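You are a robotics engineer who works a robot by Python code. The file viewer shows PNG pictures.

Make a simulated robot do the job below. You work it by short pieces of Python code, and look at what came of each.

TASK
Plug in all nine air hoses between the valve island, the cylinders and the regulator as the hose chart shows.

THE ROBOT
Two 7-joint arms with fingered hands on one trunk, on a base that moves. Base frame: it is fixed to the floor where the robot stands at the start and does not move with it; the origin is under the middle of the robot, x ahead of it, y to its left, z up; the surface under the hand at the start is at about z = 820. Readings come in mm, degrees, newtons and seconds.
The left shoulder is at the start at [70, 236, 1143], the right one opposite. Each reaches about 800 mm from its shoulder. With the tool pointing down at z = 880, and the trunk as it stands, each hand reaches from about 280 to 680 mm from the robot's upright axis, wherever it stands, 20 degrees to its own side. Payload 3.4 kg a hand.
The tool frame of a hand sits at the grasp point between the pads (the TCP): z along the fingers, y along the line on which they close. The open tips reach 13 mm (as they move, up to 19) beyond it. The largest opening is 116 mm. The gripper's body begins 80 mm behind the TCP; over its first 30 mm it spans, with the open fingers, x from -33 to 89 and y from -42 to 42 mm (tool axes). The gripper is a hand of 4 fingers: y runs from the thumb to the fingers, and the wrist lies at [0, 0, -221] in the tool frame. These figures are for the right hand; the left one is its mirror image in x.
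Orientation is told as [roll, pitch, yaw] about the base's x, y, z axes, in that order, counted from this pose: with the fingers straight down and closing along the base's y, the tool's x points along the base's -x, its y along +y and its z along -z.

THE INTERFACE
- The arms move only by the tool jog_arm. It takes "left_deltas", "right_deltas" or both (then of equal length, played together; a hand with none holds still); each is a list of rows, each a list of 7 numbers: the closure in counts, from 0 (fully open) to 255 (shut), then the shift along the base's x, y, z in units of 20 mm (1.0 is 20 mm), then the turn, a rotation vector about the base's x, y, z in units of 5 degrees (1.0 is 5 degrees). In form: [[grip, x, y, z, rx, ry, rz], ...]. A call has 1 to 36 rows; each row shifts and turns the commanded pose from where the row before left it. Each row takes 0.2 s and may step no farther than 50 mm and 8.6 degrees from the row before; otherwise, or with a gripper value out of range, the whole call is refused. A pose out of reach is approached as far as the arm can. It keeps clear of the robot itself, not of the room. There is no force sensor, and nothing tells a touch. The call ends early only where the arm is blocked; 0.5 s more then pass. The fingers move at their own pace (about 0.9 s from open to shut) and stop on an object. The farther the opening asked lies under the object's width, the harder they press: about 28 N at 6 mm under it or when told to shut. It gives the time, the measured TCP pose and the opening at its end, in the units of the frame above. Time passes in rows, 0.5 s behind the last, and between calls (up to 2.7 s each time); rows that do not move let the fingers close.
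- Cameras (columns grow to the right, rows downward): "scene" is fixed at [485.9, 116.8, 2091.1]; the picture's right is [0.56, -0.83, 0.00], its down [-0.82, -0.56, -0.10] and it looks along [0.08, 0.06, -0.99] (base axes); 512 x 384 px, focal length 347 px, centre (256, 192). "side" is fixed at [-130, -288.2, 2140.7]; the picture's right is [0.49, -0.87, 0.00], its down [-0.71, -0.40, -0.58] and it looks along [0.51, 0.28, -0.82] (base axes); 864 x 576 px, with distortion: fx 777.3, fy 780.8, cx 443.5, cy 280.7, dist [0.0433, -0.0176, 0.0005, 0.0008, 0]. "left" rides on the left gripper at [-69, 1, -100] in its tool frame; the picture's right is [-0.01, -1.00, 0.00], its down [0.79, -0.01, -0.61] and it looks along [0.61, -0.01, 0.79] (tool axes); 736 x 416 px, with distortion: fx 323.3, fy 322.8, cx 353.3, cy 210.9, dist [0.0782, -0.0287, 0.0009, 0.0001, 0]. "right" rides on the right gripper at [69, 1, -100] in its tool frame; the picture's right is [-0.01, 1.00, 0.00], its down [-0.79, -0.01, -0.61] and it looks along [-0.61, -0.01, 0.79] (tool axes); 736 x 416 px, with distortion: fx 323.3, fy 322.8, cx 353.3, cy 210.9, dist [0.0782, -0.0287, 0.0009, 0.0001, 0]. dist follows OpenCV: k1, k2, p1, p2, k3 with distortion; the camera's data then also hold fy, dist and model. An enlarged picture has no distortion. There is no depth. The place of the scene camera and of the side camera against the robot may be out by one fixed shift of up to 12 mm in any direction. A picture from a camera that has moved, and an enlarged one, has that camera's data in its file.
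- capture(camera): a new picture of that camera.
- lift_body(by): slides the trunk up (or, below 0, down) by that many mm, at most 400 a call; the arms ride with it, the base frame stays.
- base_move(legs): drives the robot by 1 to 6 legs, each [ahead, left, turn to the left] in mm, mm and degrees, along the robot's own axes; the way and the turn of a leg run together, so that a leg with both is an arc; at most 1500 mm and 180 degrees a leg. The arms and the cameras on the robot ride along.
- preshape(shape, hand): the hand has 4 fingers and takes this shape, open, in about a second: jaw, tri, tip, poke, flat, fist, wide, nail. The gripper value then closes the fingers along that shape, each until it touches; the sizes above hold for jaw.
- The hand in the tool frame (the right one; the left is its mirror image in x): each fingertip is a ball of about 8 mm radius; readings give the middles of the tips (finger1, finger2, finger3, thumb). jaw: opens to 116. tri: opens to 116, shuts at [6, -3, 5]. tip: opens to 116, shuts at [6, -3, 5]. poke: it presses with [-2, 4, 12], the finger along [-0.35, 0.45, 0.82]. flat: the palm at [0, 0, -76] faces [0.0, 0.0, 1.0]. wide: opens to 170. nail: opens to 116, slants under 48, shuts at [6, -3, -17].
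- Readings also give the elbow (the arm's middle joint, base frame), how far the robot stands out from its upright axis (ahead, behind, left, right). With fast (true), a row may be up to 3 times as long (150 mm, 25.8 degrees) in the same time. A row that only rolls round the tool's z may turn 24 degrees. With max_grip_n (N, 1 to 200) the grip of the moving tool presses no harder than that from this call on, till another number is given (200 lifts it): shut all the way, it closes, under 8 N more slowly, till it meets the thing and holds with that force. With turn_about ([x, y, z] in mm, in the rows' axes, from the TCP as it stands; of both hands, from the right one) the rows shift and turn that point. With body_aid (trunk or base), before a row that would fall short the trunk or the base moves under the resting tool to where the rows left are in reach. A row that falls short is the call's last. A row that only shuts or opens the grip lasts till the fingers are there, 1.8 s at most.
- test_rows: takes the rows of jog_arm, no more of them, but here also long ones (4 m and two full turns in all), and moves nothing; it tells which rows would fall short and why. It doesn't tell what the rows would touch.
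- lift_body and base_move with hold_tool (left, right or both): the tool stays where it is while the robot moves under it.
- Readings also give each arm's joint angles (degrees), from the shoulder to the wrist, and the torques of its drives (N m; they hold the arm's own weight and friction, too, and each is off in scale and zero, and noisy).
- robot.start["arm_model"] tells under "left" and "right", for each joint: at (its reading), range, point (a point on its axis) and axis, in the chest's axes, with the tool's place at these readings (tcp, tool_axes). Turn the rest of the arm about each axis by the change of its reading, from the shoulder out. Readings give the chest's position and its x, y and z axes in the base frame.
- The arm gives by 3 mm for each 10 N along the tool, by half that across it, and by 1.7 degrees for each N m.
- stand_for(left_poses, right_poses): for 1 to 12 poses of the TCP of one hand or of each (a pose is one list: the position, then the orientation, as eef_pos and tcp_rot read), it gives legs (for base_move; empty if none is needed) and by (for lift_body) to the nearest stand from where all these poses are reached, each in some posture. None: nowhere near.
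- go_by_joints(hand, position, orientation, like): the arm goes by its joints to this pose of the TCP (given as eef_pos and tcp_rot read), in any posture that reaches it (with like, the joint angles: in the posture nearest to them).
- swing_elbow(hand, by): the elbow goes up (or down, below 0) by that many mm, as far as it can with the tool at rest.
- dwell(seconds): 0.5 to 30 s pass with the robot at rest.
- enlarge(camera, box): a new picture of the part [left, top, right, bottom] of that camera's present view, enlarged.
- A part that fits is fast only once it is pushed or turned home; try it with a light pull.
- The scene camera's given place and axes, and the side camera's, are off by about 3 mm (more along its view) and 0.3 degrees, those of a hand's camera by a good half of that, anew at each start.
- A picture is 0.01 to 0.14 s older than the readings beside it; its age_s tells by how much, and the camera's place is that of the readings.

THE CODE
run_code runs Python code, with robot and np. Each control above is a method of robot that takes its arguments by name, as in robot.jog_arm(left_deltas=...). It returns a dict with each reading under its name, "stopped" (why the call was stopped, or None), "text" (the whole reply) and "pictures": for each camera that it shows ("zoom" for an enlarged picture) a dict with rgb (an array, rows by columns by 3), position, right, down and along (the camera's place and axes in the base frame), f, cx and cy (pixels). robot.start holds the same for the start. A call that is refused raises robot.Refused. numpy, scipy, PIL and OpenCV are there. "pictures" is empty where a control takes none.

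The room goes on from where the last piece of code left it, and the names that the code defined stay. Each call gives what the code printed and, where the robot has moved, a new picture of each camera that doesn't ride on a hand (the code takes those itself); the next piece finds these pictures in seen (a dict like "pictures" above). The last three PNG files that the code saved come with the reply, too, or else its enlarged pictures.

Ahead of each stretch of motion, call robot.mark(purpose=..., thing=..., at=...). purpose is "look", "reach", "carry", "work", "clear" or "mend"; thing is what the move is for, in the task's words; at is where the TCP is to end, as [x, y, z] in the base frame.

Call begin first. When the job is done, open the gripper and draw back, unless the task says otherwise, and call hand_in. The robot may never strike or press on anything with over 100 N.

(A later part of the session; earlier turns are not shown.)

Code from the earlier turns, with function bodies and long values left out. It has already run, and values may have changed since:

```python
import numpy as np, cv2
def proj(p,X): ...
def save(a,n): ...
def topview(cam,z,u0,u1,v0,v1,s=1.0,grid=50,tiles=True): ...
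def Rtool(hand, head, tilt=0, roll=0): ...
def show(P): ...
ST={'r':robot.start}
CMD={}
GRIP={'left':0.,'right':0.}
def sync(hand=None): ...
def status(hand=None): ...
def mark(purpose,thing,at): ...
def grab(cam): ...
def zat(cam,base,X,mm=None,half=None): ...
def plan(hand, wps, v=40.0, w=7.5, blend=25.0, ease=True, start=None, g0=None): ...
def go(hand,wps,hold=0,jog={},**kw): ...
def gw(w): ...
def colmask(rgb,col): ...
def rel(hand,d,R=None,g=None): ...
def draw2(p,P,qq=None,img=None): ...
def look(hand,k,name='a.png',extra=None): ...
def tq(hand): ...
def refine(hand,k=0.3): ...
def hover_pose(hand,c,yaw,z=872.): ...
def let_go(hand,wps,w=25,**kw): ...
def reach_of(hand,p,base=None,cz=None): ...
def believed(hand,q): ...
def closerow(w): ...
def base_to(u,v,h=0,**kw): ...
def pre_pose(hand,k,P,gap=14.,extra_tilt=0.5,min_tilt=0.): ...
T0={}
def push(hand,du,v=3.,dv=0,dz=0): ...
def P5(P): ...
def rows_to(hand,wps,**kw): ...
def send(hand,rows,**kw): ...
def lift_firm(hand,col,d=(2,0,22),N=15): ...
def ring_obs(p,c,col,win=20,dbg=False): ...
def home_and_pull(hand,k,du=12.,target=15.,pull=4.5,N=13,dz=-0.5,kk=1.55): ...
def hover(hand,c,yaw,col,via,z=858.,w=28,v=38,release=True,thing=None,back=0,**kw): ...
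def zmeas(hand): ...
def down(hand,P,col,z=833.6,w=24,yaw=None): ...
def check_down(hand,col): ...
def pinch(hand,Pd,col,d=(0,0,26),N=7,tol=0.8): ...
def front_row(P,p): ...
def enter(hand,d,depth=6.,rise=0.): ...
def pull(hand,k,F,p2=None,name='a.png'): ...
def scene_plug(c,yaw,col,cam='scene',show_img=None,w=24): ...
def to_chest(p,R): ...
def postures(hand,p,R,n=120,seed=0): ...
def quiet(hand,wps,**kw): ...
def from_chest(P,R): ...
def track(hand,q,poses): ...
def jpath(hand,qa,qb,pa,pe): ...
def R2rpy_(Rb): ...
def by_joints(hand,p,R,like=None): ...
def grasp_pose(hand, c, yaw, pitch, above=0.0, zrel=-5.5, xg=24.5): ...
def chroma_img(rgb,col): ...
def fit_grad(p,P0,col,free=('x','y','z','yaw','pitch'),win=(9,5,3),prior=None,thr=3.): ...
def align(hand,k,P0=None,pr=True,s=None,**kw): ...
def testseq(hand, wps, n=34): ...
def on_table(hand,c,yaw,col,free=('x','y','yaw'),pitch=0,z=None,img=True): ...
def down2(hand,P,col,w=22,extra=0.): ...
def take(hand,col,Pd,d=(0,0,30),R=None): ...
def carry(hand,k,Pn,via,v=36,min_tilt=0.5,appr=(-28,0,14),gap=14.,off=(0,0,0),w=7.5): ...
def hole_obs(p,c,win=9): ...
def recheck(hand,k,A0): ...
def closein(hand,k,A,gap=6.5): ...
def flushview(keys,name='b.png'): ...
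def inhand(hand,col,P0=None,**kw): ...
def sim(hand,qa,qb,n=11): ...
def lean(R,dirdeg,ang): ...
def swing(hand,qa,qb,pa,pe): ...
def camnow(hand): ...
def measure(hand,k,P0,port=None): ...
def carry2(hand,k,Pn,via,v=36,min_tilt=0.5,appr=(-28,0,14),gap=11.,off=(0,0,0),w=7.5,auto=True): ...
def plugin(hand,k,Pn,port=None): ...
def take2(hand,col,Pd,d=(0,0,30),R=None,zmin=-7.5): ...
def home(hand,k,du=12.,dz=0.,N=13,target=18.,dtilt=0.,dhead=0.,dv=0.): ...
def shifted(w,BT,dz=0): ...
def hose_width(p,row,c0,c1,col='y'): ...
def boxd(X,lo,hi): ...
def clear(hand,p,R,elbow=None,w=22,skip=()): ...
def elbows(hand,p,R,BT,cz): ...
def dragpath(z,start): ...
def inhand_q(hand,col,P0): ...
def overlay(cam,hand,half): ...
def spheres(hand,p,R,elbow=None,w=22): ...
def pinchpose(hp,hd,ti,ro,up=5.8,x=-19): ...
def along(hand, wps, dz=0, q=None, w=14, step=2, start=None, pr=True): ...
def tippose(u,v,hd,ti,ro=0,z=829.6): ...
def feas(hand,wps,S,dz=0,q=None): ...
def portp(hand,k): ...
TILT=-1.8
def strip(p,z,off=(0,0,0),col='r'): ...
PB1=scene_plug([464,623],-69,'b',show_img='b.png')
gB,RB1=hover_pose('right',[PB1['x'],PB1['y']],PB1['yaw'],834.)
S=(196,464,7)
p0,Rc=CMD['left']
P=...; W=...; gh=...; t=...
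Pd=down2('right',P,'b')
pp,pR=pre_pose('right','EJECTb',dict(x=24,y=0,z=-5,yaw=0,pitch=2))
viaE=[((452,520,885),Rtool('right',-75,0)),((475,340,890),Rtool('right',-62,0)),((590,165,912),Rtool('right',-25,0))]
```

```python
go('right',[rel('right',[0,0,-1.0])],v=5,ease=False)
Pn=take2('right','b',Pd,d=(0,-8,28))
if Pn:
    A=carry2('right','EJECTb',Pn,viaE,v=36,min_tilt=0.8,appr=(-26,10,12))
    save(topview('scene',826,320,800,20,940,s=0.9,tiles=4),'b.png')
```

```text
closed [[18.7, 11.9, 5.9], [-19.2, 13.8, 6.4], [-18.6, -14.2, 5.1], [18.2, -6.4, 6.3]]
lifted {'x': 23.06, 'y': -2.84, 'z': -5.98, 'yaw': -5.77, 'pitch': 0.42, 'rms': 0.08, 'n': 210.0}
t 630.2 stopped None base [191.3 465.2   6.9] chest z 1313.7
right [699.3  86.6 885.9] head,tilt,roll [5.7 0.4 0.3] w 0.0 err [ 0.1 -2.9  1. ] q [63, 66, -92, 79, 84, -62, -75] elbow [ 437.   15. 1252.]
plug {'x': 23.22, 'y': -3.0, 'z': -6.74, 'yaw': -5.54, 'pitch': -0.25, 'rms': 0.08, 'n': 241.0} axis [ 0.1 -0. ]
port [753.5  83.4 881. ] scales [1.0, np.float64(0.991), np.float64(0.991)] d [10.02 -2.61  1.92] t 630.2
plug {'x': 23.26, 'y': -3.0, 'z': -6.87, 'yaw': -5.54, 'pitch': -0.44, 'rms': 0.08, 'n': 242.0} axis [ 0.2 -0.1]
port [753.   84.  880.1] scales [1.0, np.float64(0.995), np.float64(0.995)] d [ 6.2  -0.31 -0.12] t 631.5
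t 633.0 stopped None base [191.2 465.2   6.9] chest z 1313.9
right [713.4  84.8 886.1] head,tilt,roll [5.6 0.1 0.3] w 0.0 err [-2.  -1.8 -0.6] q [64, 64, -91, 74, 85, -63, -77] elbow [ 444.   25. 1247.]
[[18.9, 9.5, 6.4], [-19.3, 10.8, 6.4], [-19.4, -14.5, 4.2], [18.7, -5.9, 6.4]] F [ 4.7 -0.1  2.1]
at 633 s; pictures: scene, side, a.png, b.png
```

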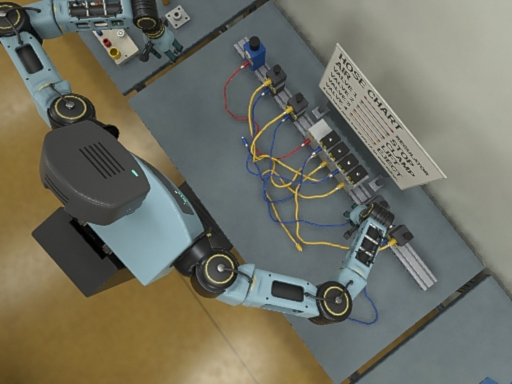

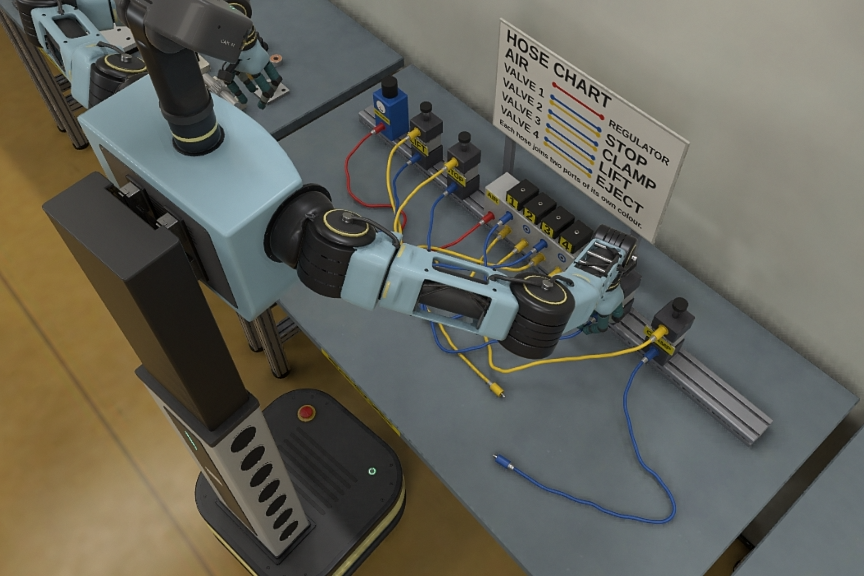

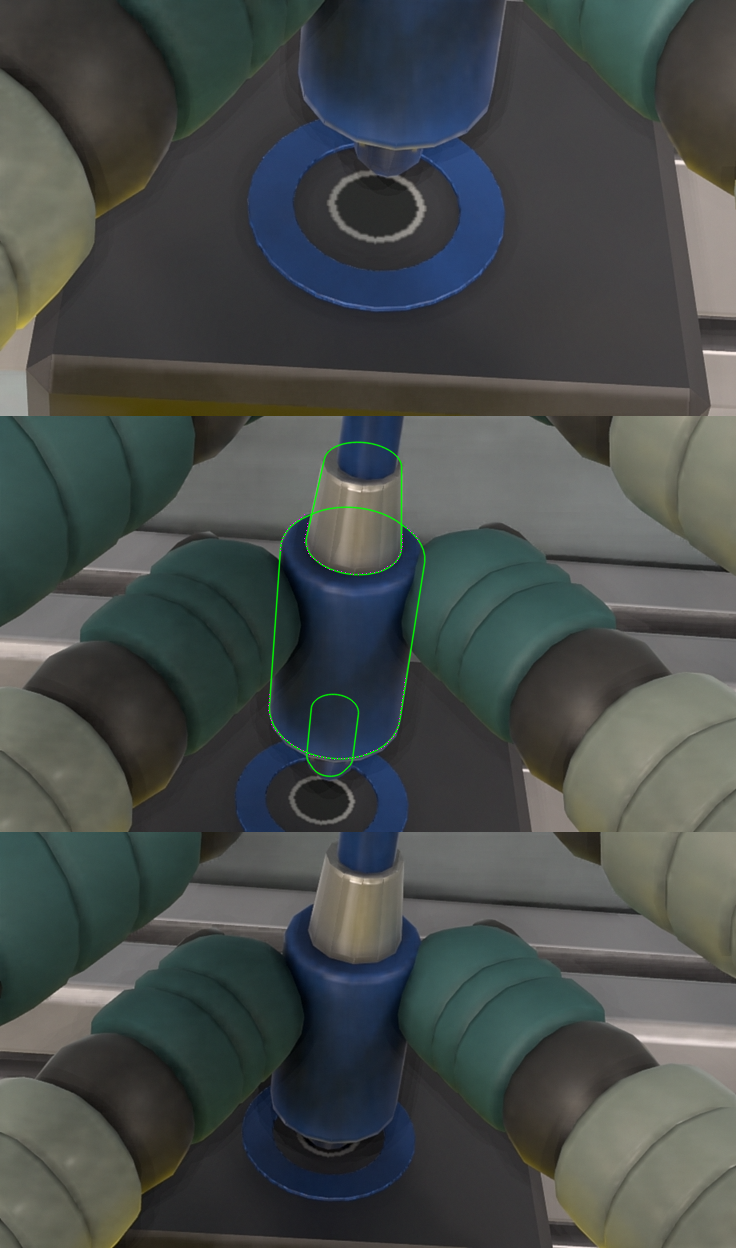

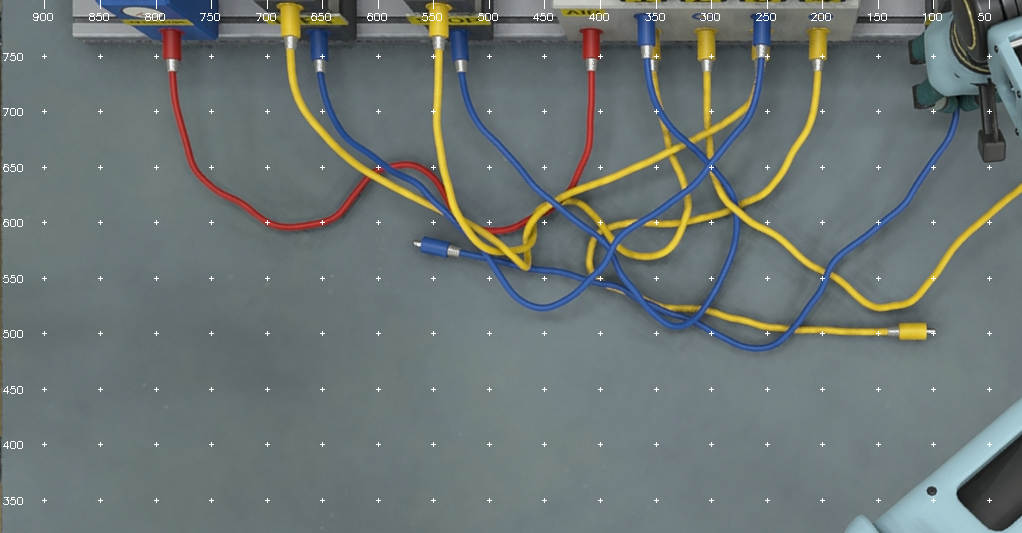

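```python
mark('work','blue hose plug',CMD['right'][0]+[11,0,0])
F,p2=home('right','EJECTb',du=11.5,dz=-0.8,N=14,target=17,dtilt=0.6)
print(ST['r']['right_fingertips'])
```

```text
home F [15.8 -0.  -0.6] [719.6  85.2 886.1] [5.8 0.7 0.3]
[[19.6, 10.3, 4.9], [-18.7, 9.3, 4.5], [-19.2, -13.7, 4.0], [18.2, -5.4, 6.0]]
at 634 s; pictures: scene, side, a.png
```

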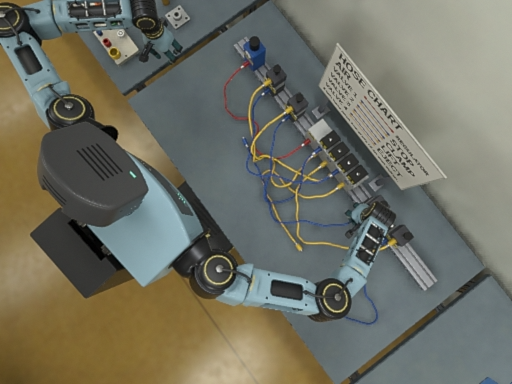

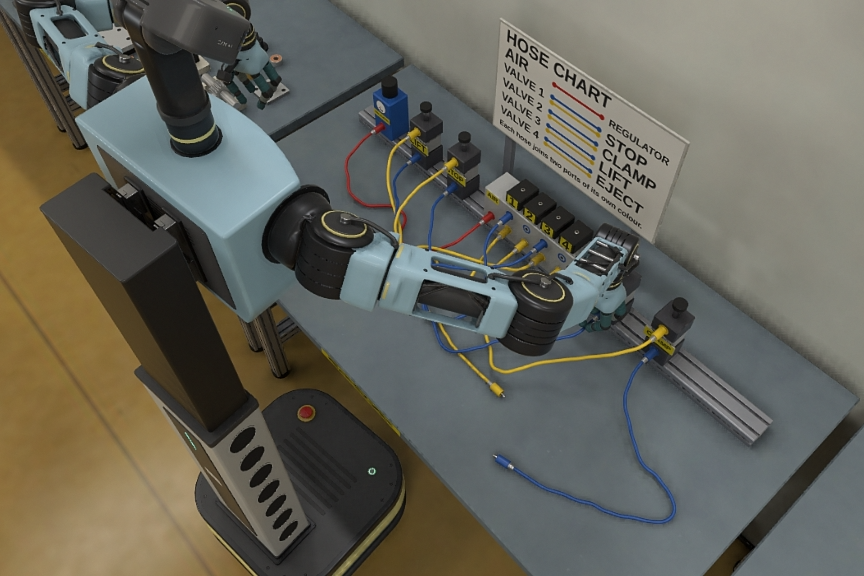

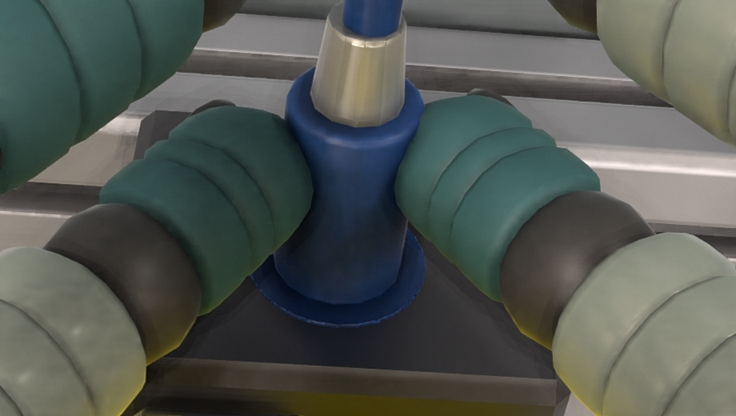

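```python
F2=push('right',-10.8,v=5)
if F2[0]>-2: F2=push('right',-(F2[0]+3.5)/1.9,v=5)
p3,_=look('right','EJECTb pull',extra=p2['rgb'])
F3=push('right',4.0,v=5)
save(topview('scene',826,440,780,60,640,s=0.5,tiles=6,grid=50),'b.png')
sd=grab('side'); save(zat('side',sd,np.array([570,450,835.]),half=90)['rgb'],'c.png')
```

```text
push -10.8 F [-2.5  1.9 -0.4] tcp [717.8  85.5 885.6] None
push 4.0 F [-0.3  0.7  3.1] tcp [718.   85.4 885.8] None
at 636 s; pictures: scene, side, a.png, b.png, c.png
```

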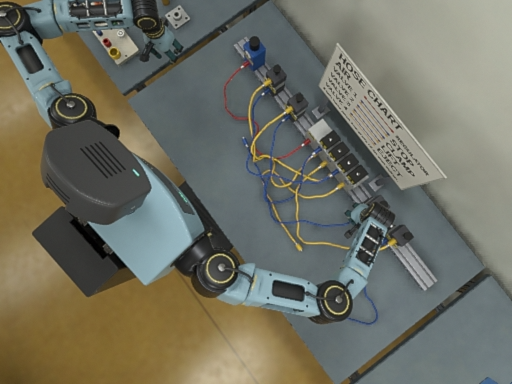

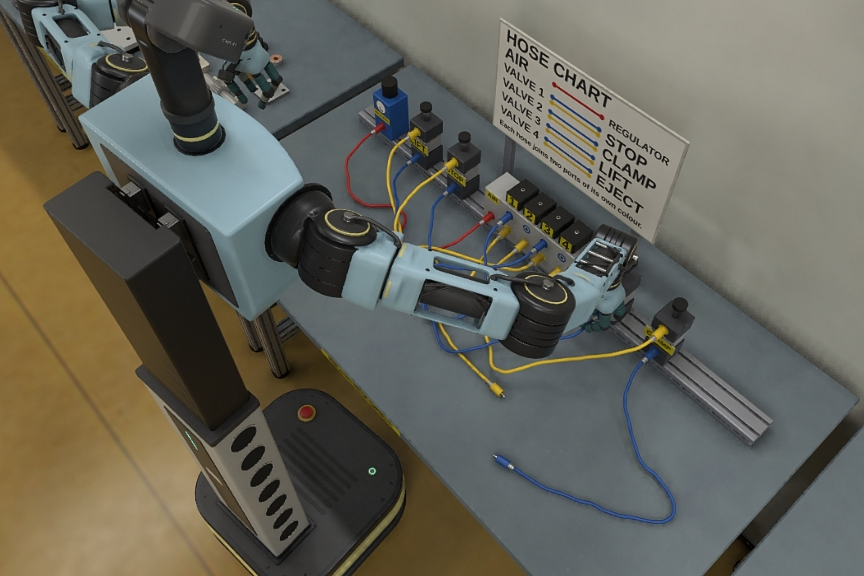

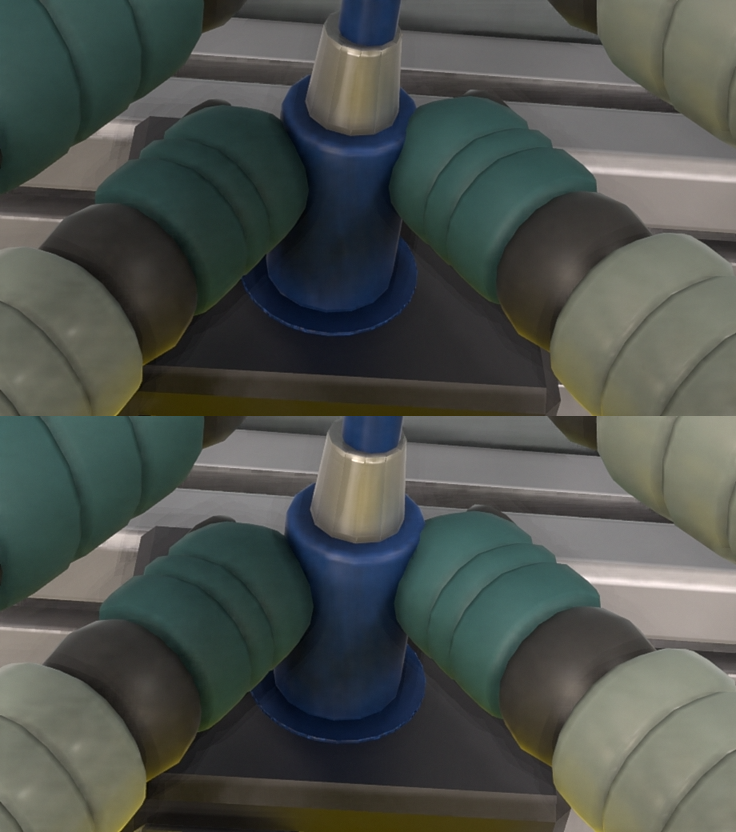

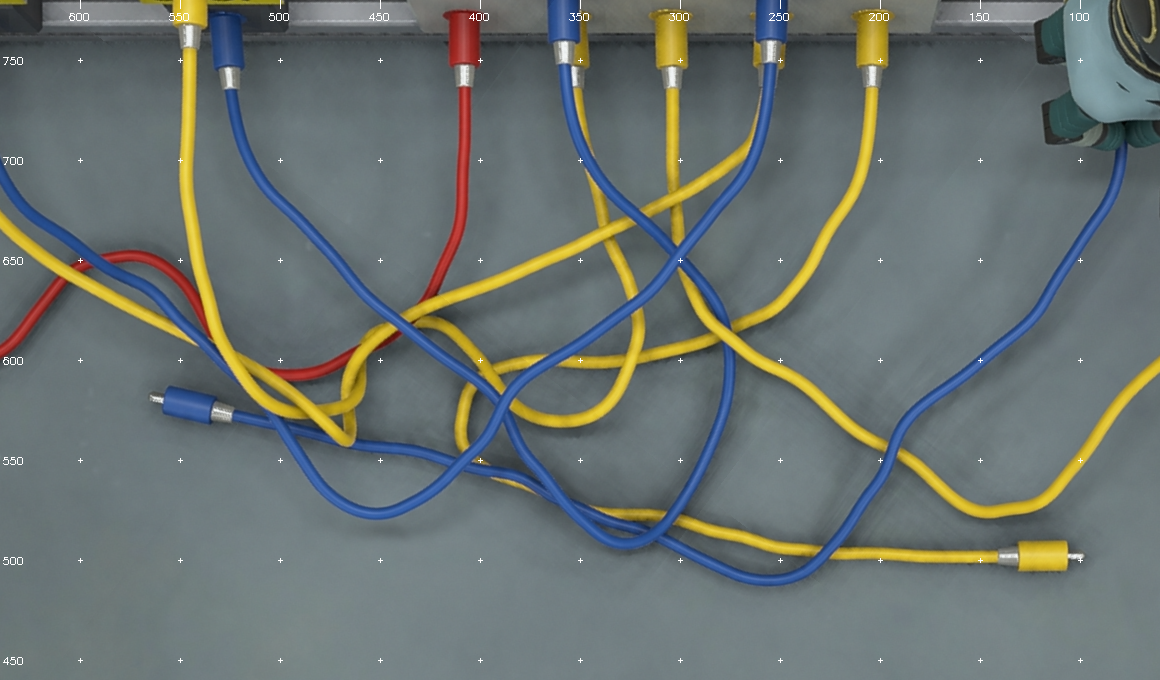

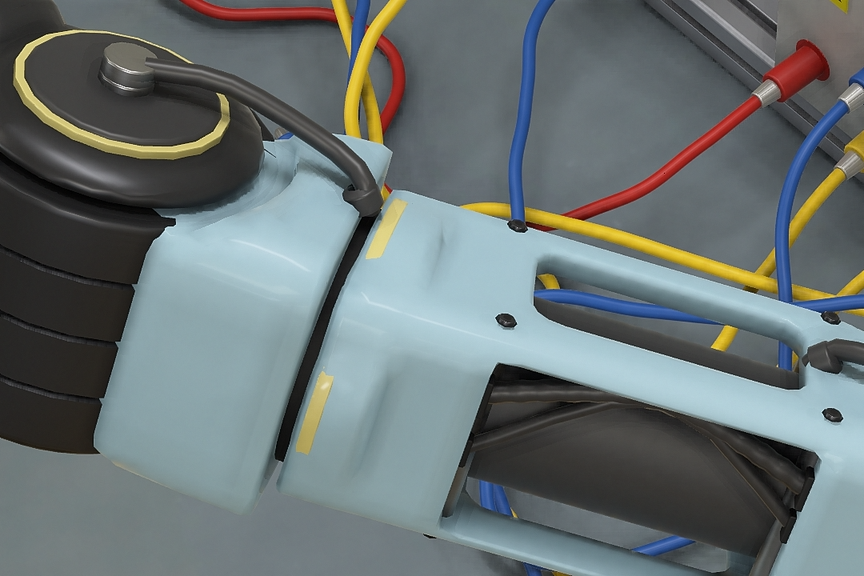

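```python
def both(rl,rr,**kw):
    n=max(len(rl),len(rr)); rl=rl+[[rl[-1][0],0,0,0,0,0,0]]*(n-len(rl)); rr=rr+[[rr[-1][0],0,0,0,0,0,0]]*(n-len(rr))
    t=robot.test_rows(left_deltas=rl,right_deltas=rr)['text'].split('\n')[0]; print(n,t[:300])
    if 'every row' not in t: return False
    ST['r']=robot.jog_arm(left_deltas=rl,right_deltas=rr,**kw)
    if ST['r']['stopped']: print('STOPPED',ST['r']['stopped']); sync(); return False
    return True
p0,Rc=CMD['right']
WR=[(p0+[-10,0,24],Rc,gw(25)),((660,120,965),Rtool('right',15,0),gw(25)),((505,270,985),Rtool('right',70,0),gw(24))]
WL=[((525,720,975),Rtool('left',-20,0),gw(25)),((545,600,905),Rtool('left',-45,0),gw(25))]
rr,er,gr,_=plan('right',WR,g0=gw(25),v=34,blend=14); rr=[closerow(25)]+rr
rl,el,gl,_=plan('left',WL,v=32,blend=16)
mark('mend','blue hose plug',WL[-1][0])
if both(rl,rr):
    CMD['right'],GRIP['right'],CMD['left'],GRIP['left']=er,gr,el,gl
    status(); print(refine('left',0.6))
    bL=believed('left',grab('left')); save(bL['rgb'],'a.png'); flushview(['EJECTb','CLAMPy','y4'],'b.png')
```

```text
13 every row is in reach
t 639.9 stopped None base [191.3 465.2   6.9] chest z 1312.4
left [545.1 600.2 904.2] head,tilt,roll [-44.9   0.7   0.3] w 26.2 err [ 0.1  0.2 -0.8] q [57, 37, -90, 111, 58, -81, -65] elbow [ 413.  874. 1186.]
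right [506.4 267.3 985. ] head,tilt,roll [70.  -0.1  0.4] w 24.6 err [ 1.4 -2.7  0. ] q [70, 77, -96, 142, 67, -78, -86] elbow [ 397.   -8. 1280.]
[ 1.4 -0.5 -0.8]
at 640 s; pictures: scene, side, a.png, b.png
```

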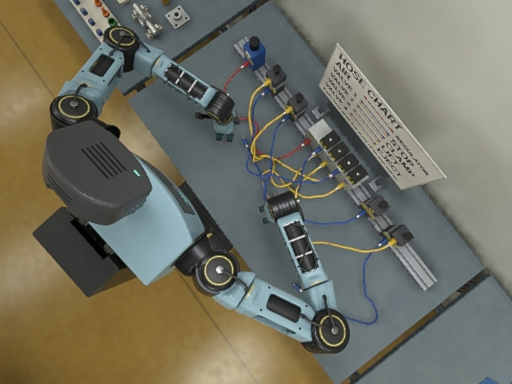

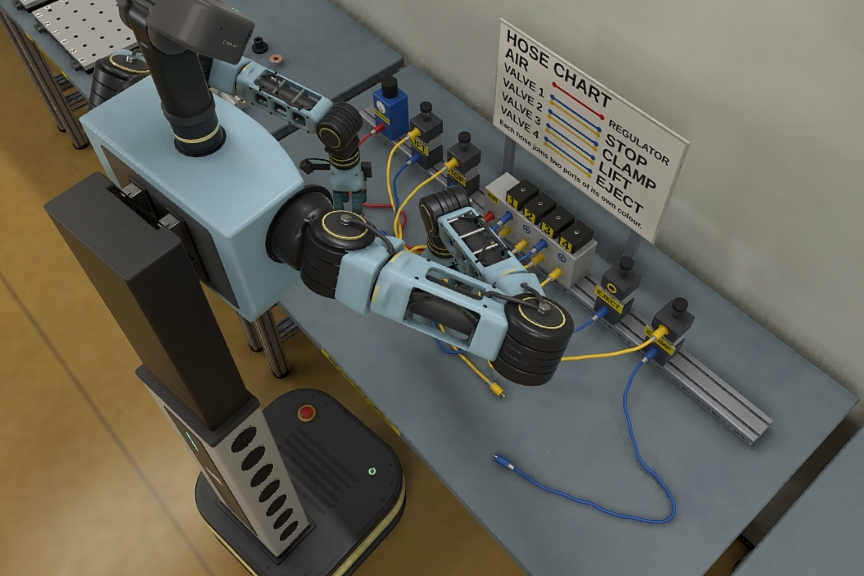

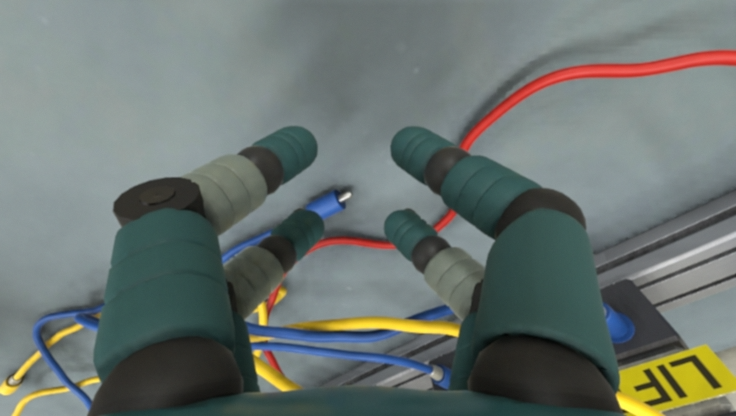

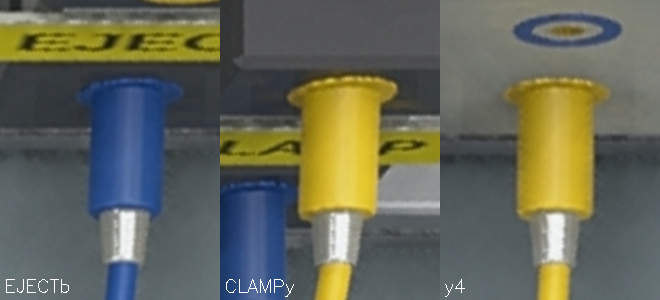

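```python
bR=grab('right'); qn=camnow('right')
for k in('position','right','down','along'): bR[k]=qn[k]
sc=grab('scene'); C=sc['position']
def heights(pts,col,cams):
    ms=[cv2.distanceTransform(colmask(c_['rgb'],col).astype(np.uint8),cv2.DIST_L2,3) for c_ in cams]
    for u,v in pts:
        zs=np.arange(823,960,1.5); X=C+(np.array([u,v,826.])-C)*((zs-C[2])/(826-C[2]))[:,None]; out=[]
        for c_,m in zip(cams,ms):
            uv=proj(c_,X); ok=(uv[:,0]>0)&(uv[:,0]<735)&(uv[:,1]>0)&(uv[:,1]<415); d=np.zeros(len(zs)); d[ok]=m[uv[ok,1].astype(int),uv[ok,0].astype(int)]
            pk=[i for i in range(1,len(zs)-1) if d[i]>1.2 and d[i]>=d[i-1] and d[i]>d[i+1]]
            out.append([X[i].round().astype(int).tolist() for i in pk])
        print(col,(u,v),out)
heights([(660,605),(640,575),(620,550),(600,530),(570,500),(535,475)],'b',[bL,bR])
heights([(660,625),(635,585),(615,555),(595,512),(575,485),(650,543),(610,530)],'y',[bL,bR])
heights([(650,585),(640,550),(610,528),(593,490)],'r',[bL,bR])
pz=zat('right',bR,np.array([580,520,850.]),mm=130); save(np.vstack([bR['rgb'],pz['rgb']]),'a.png')
PB2=scene_plug([578,546],80,'b')
```

```text
b (660, 605) [[], []]
b (640, 575) [[[623, 552, 922]], [[627, 557, 900]]]
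b (620, 550) [[[607, 532, 908], [606, 530, 918]], [[608, 533, 902]]]
b (600, 530) [[[589, 513, 907], [588, 512, 914]], [[589, 514, 902]]]
b (570, 500) [[], [[564, 490, 878], [562, 487, 896]]]
b (535, 475) [[[525, 456, 942]], [[533, 472, 844], [530, 465, 886]]]
y (660, 625) [[], [[649, 608, 886]]]
y (635, 585) [[[621, 564, 910]], [[622, 565, 904], [620, 563, 913], [619, 561, 920]]]
y (615, 555) [[[603, 537, 906]], [[607, 543, 880], [602, 536, 910]]]
y (595, 512) [[[582, 494, 919]], [[586, 499, 895], [581, 493, 926]]]
y (575, 485) [[], [[574, 483, 835], [573, 483, 840], [568, 476, 882], [567, 473, 894], [566, 472, 902], [565, 471, 906], [564, 469, 918], [563, 469, 922]]]
y (650, 543) [[[639, 530, 884]], [[630, 519, 937]]]
y (610, 530) [[[599, 515, 898], [594, 508, 931]], [[599, 514, 902], [595, 510, 925]]]
r (650, 585) [[[650, 585, 824]], [[650, 585, 828], [649, 584, 830]]]
r (640, 550) [[[640, 550, 828]], [[640, 550, 826], [636, 544, 852]]]
r (610, 528) [[[610, 528, 826]], [[610, 527, 829], [601, 515, 888]]]
r (593, 490) [[[588, 484, 862], [587, 482, 872]], [[590, 486, 847], [589, 484, 859]]]
scene {'x': 577.17, 'y': 545.06, 'z': 828.0, 'yaw': 77.06, 'pitch': 0.0, 'r': 7.5, 'L': 23.7, 'rms': 0.28}
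at 640 s; pictures: a.png
```

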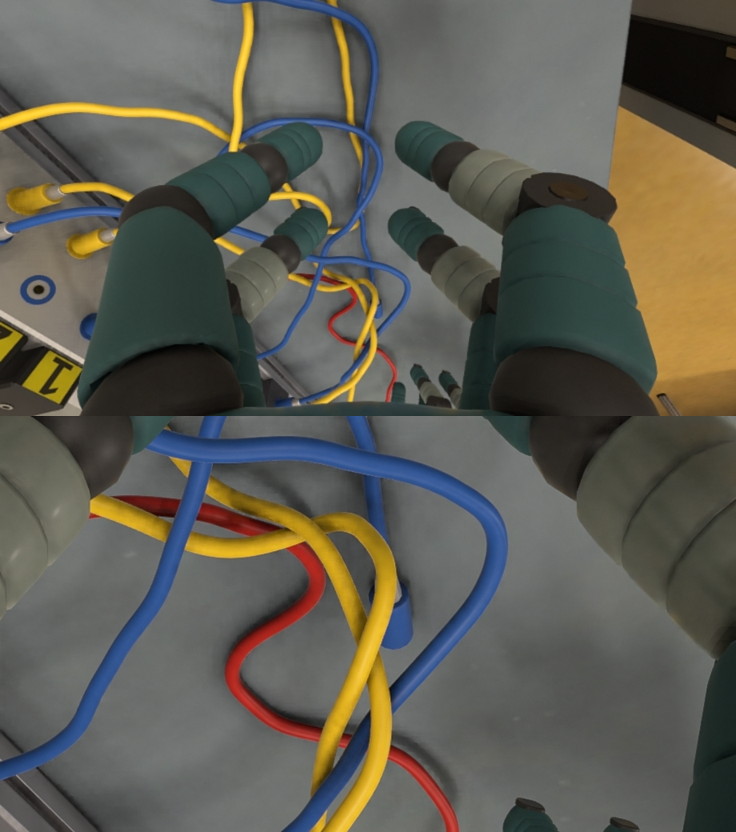

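```python
zr=831.3
W=[tippose(590,570,-45,-1.5,0,z=862)+(gw(3),),tippose(602,561,-45,-1.5,0,z=845)+(gw(3),),tippose(602,561,-45,-1.5,0,z=zr)+(gw(3),)]
W2=[tippose(545,537,-45,-1.5,0,z=zr),tippose(478,512,-45,-1.5,0,z=zr)]
t=testseq('left',W+W2); print(t)
if 'every row' in t:
    mark('mend','blue hose plug',W2[-1][0]); T0['left']=tq('left')
    rows=rows_to('left',W,v=15,blend=4,ease=False)+rows_to('left',W2[:1],v=12,blend=4,ease=False)
    send('left',rows); status('left'); print(ST['r']['left_fingertips'])
    save(grab('left')['rgb'],'a.png'); save(topview('scene',826,440,700,300,640,s=0.45,tiles=6,grid=50),'b.png')
```

```text
5 every row is in reach
t 642.8 stopped None base [191.3 465.2   6.9] chest z 1312.4
left [531.7 550.1 838.6] head,tilt,roll [-44.9  -0.7   0.1] w 2.3 err [ 0.  -0.3  1.8] q [51, 24, -94, 98, 51, -78, -62] elbow [ 425.  820. 1146.]
[[-19.2, 8.4, 3.7], [18.9, 8.7, 4.8], [19.2, -9.4, 5.0], [-19.0, -10.0, 5.0]]
at 643 s; pictures: scene, side, a.png, b.png
```

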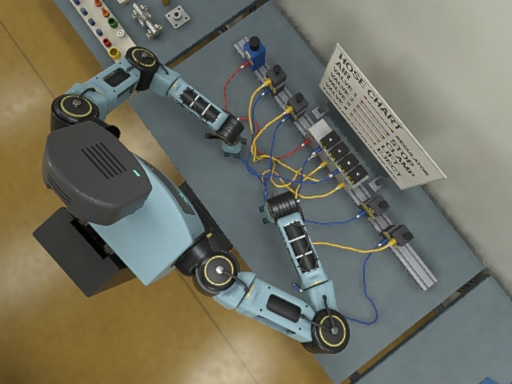

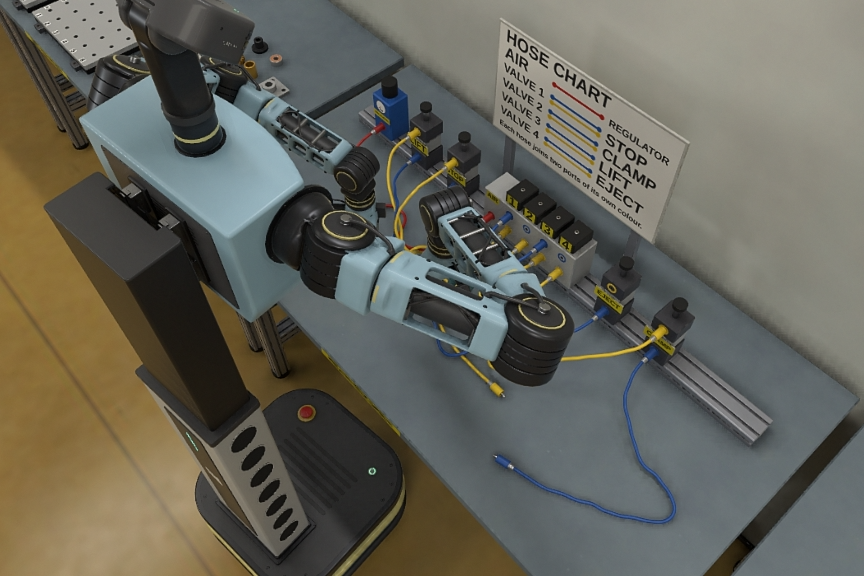

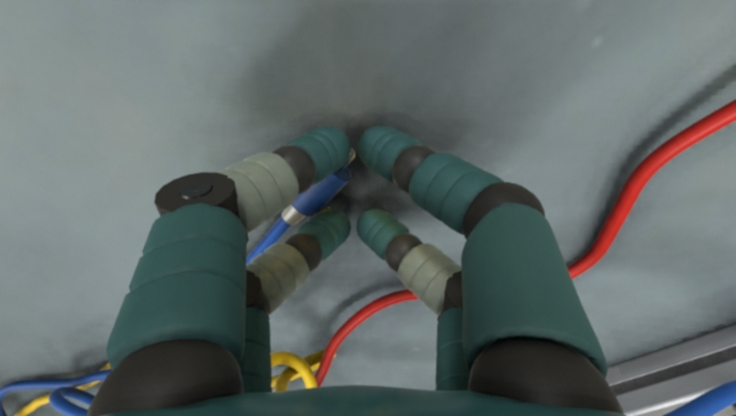

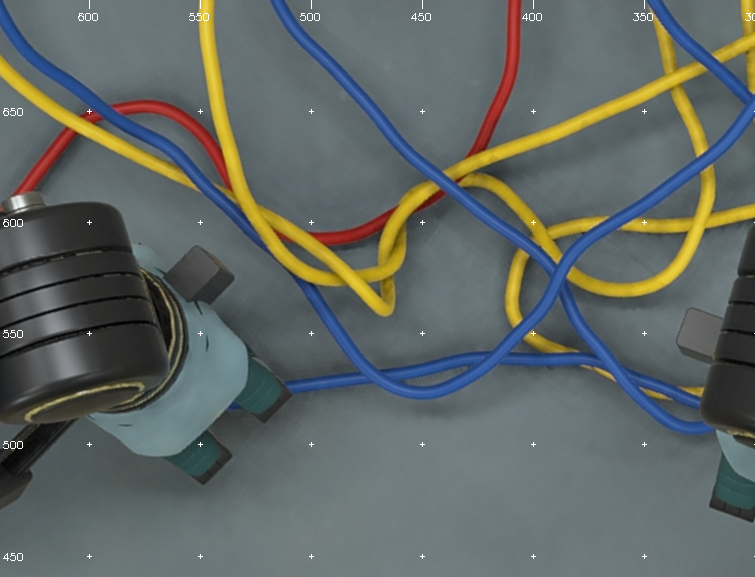

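```python
W2=[tippose(470,526,-45,-1.5,0,z=zr-0.8)]
e=W2[0][0]
W3=[(e+[4,6,25],W2[0][1],gw(6)),((475,660,950),Rtool('left',-25,0),gw(25)),((520,840,1010),Rtool('left',5,0),gw(25))]
t=testseq('left',W2+W3); print(t)
if 'every row' in t:
    mark('mend','blue hose plug',e); send('left',rows_to('left',W2,v=13,ease=False)+[closerow(3)])
    save(grab('left')['rgb'],'a.png')
    mark('clear','blue hose plug',W3[-1][0]); go('left',W3,v=34,blend=10); status('left')
    save(topview('scene',826,380,700,260,640,s=0.45,tiles=6,grid=50),'b.png')
```

```text
10 every row is in reach
t 647.9 stopped None base [191.3 465.2   6.9] chest z 1312.9
left [ 518.7  838.4 1011.5] head,tilt,roll [4.9 0.8 0.1] w 24.4 err [-1.3 -1.6  1.5] q [59, 84, -73, 125, 79, -80, -51] elbow [ 252.  982. 1292.]
at 648 s; pictures: scene, side, a.png, b.png
```

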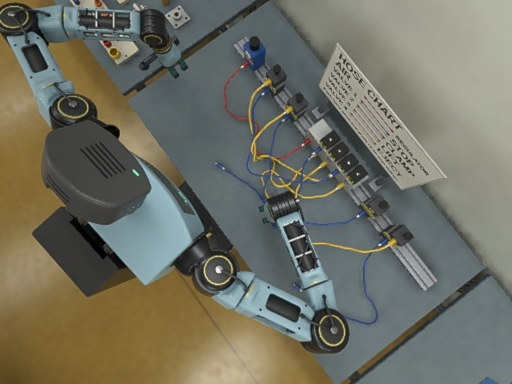

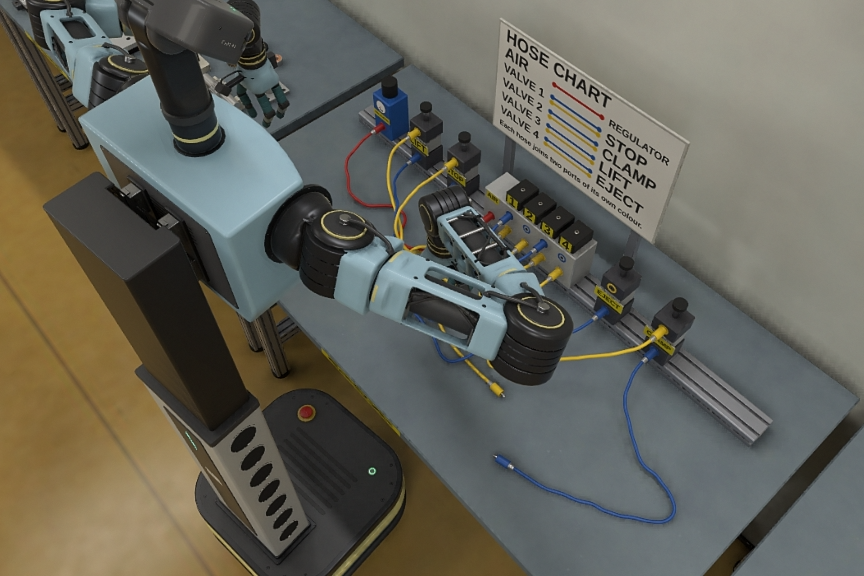

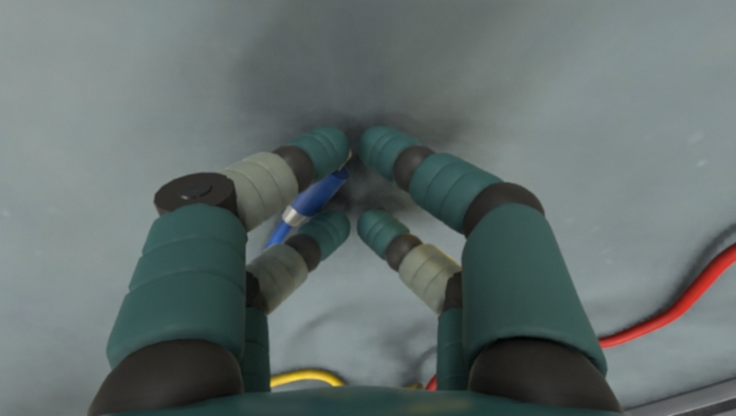

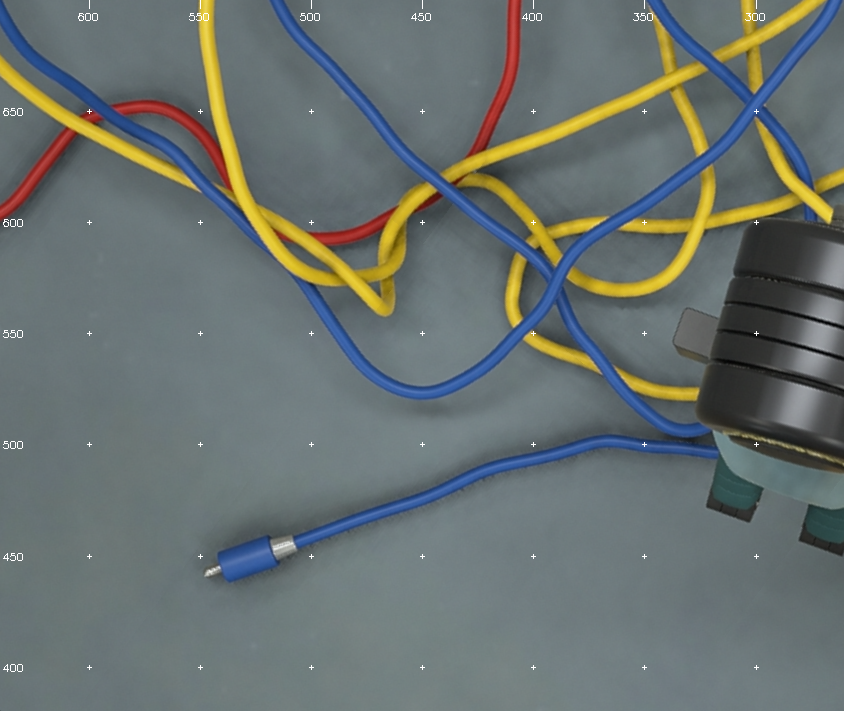

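```python
PB2=scene_plug([449,528],105,'b')
gh,Rh=hover_pose('right',[PB2['x'],PB2['y']],PB2['yaw'],860.)
W=[((455,420,960),Rtool('right',98,-1),gw(24)),(gh+[-4,-4,25],Rh,gw(24)),(gh,Rh,gw(24))]
pp,pR=pre_pose('right','b4',dict(x=24,y=0,z=-5,yaw=0,pitch=2))
via4=[((440,480,935),Rtool('right',92,0)),((515,365,985),Rtool('right',50,0)),((615,245,985),Rtool('right',10,0))]
t=testseq('right',W+[(gh-[0,0,27],Rh),(gh,Rh)]+via4+[(pp+[-26,-4,16],pR),(pp,pR),(pp+[26,0,0],pR)]); print(t)
if 'every row' in t:
    mark('reach','blue hose plug',gh-[0,0,26]); go('right',W,v=34,blend=14); status('right'); print(refine('right',0.6))
    P=on_table('right',[PB2['x'],PB2['y']],PB2['yaw'],'b')
    if P['rms']<0.2 and P['n']>200:
        Pd=down2('right',P,'b',extra=-0.5); print(Pd['dz'])
```

```text
scene {'x': 448.63, 'y': 528.0, 'z': 828.0, 'yaw': 108.82, 'pitch': 0.0, 'r': 7.5, 'L': 23.7, 'rms': 0.2}
23 every row is in reach
t 650.5 stopped None base [191.3 465.2   6.9] chest z 1313.0
right [456.3 502.5 861.1] head,tilt,roll [108.9  -2.1   0.5] w 24.6 err [-0.3 -2.3  1.1] q [59, 15, -107, 107, 54, -80, -91] elbow [ 519.  226. 1164.]
[ 0.2 -1.3  1.4]
plug {'x': 450.25, 'y': 525.15, 'z': 828.0, 'yaw': 109.04, 'pitch': 0.0, 'rms': 0.14, 'n': 353.0} 
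free {'x': 449.82, 'y': 526.31, 'z': 826.34, 'yaw': 109.05, 'pitch': 1.3, 'rms': 0.07, 'n': 332.0}
down {'x': 25.76, 'y': 0.59, 'z': -6.51, 'yaw': -0.07, 'pitch': 3.42, 'rms': 0.08, 'n': 326.0} z 834.7 F [-1.  -0.2 -5.2]
-0.9477575661870872
at 652 s; pictures: scene, side, a.png
```

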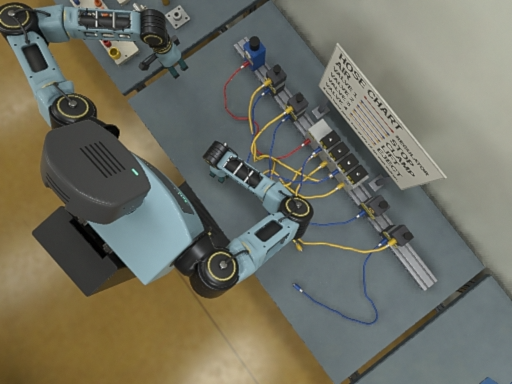

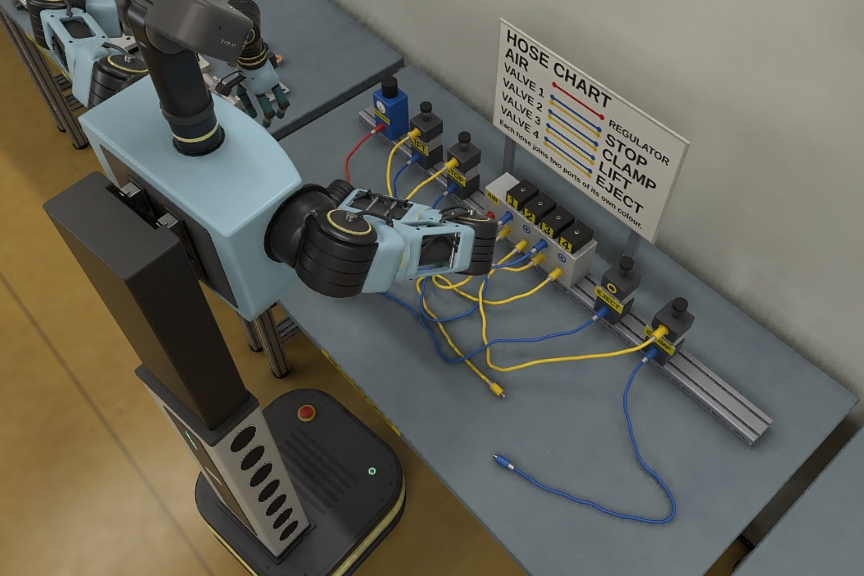

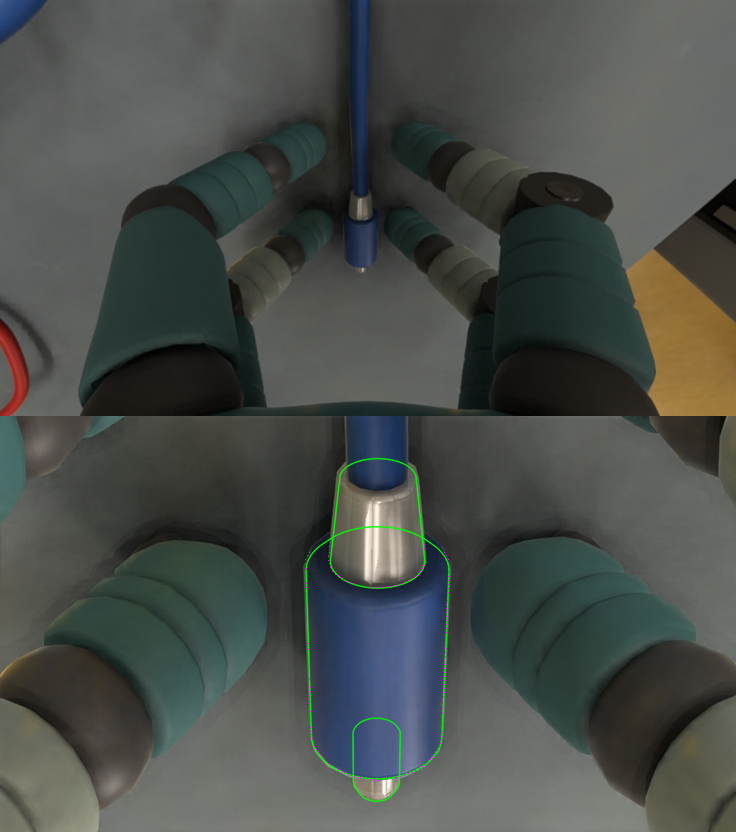

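```python
Pn=take2('right','b',Pd,d=(-4,0,30))
if Pn:
    A=carry2('right','b4',Pn,via4,v=36,w=8.0,min_tilt=-4,appr=(-26,-4,16))
    save(topview('scene',826,380,800,20,640,s=0.7,tiles=4),'b.png')
```

```text
closed [[19.2, 8.4, 6.3], [-19.0, 11.8, 5.5], [-18.7, -17.5, 3.5], [19.0, -10.1, 5.4]]
lifted {'x': 26.63, 'y': -4.07, 'z': -8.02, 'yaw': -5.52, 'pitch': 7.93, 'rms': 0.05, 'n': 224.0}
at 655 s; pictures: scene, side, a.png
```

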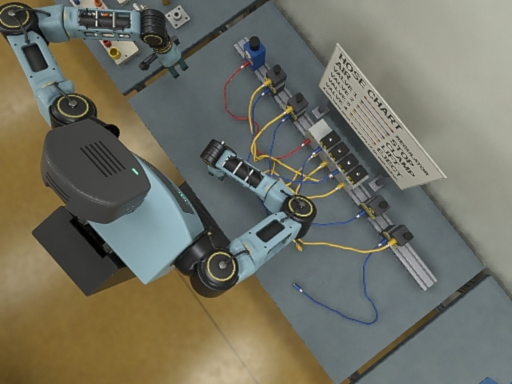

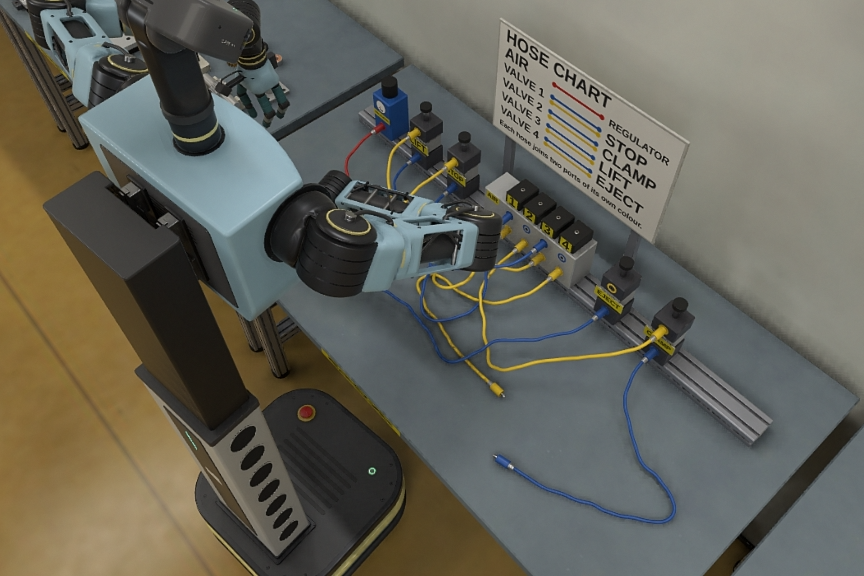

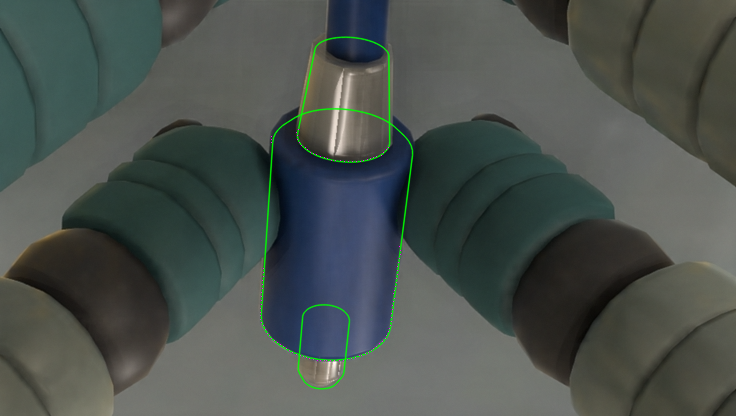

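```python
best=None
for x,z,pi in[(23,-4,2),(24,-5,0),(22,-3,4),(25,-6,4)]:
    P,p,qq=inhand_q('right','b',dict(x=x,y=-3.5,z=z,yaw=-5.5,pitch=pi)); print(show(P))
    if best is None or P['n']/(0.1+P['rms'])>best[0]['n']/(0.1+best[0]['rms']): best=(P,p,qq)
save(np.vstack([best[1]['rgb'],draw2(best[1],best[0],best[2]),grab('right')['rgb']]),'a.png'); print(ST['r']['right_fingertips'])
```

```text
{'x': 26.72, 'y': -4.07, 'z': -8.11, 'yaw': -5.57, 'pitch': 8.02, 'rms': 0.05, 'n': 226.0}
{'x': 26.65, 'y': -4.07, 'z': -8.03, 'yaw': -5.55, 'pitch': 7.94, 'rms': 0.06, 'n': 227.0}
{'x': 23.55, 'y': -4.0, 'z': -5.01, 'yaw': -5.75, 'pitch': 4.99, 'rms': 0.1, 'n': 259.0}
{'x': 26.58, 'y': -4.07, 'z': -7.98, 'yaw': -5.52, 'pitch': 7.85, 'rms': 0.06, 'n': 228.0}
[[19.2, 8.4, 6.3], [-19.0, 9.8, 4.9], [-19.4, -15.9, 4.0], [19.0, -10.1, 5.4]]
at 655 s; pictures: a.png
```

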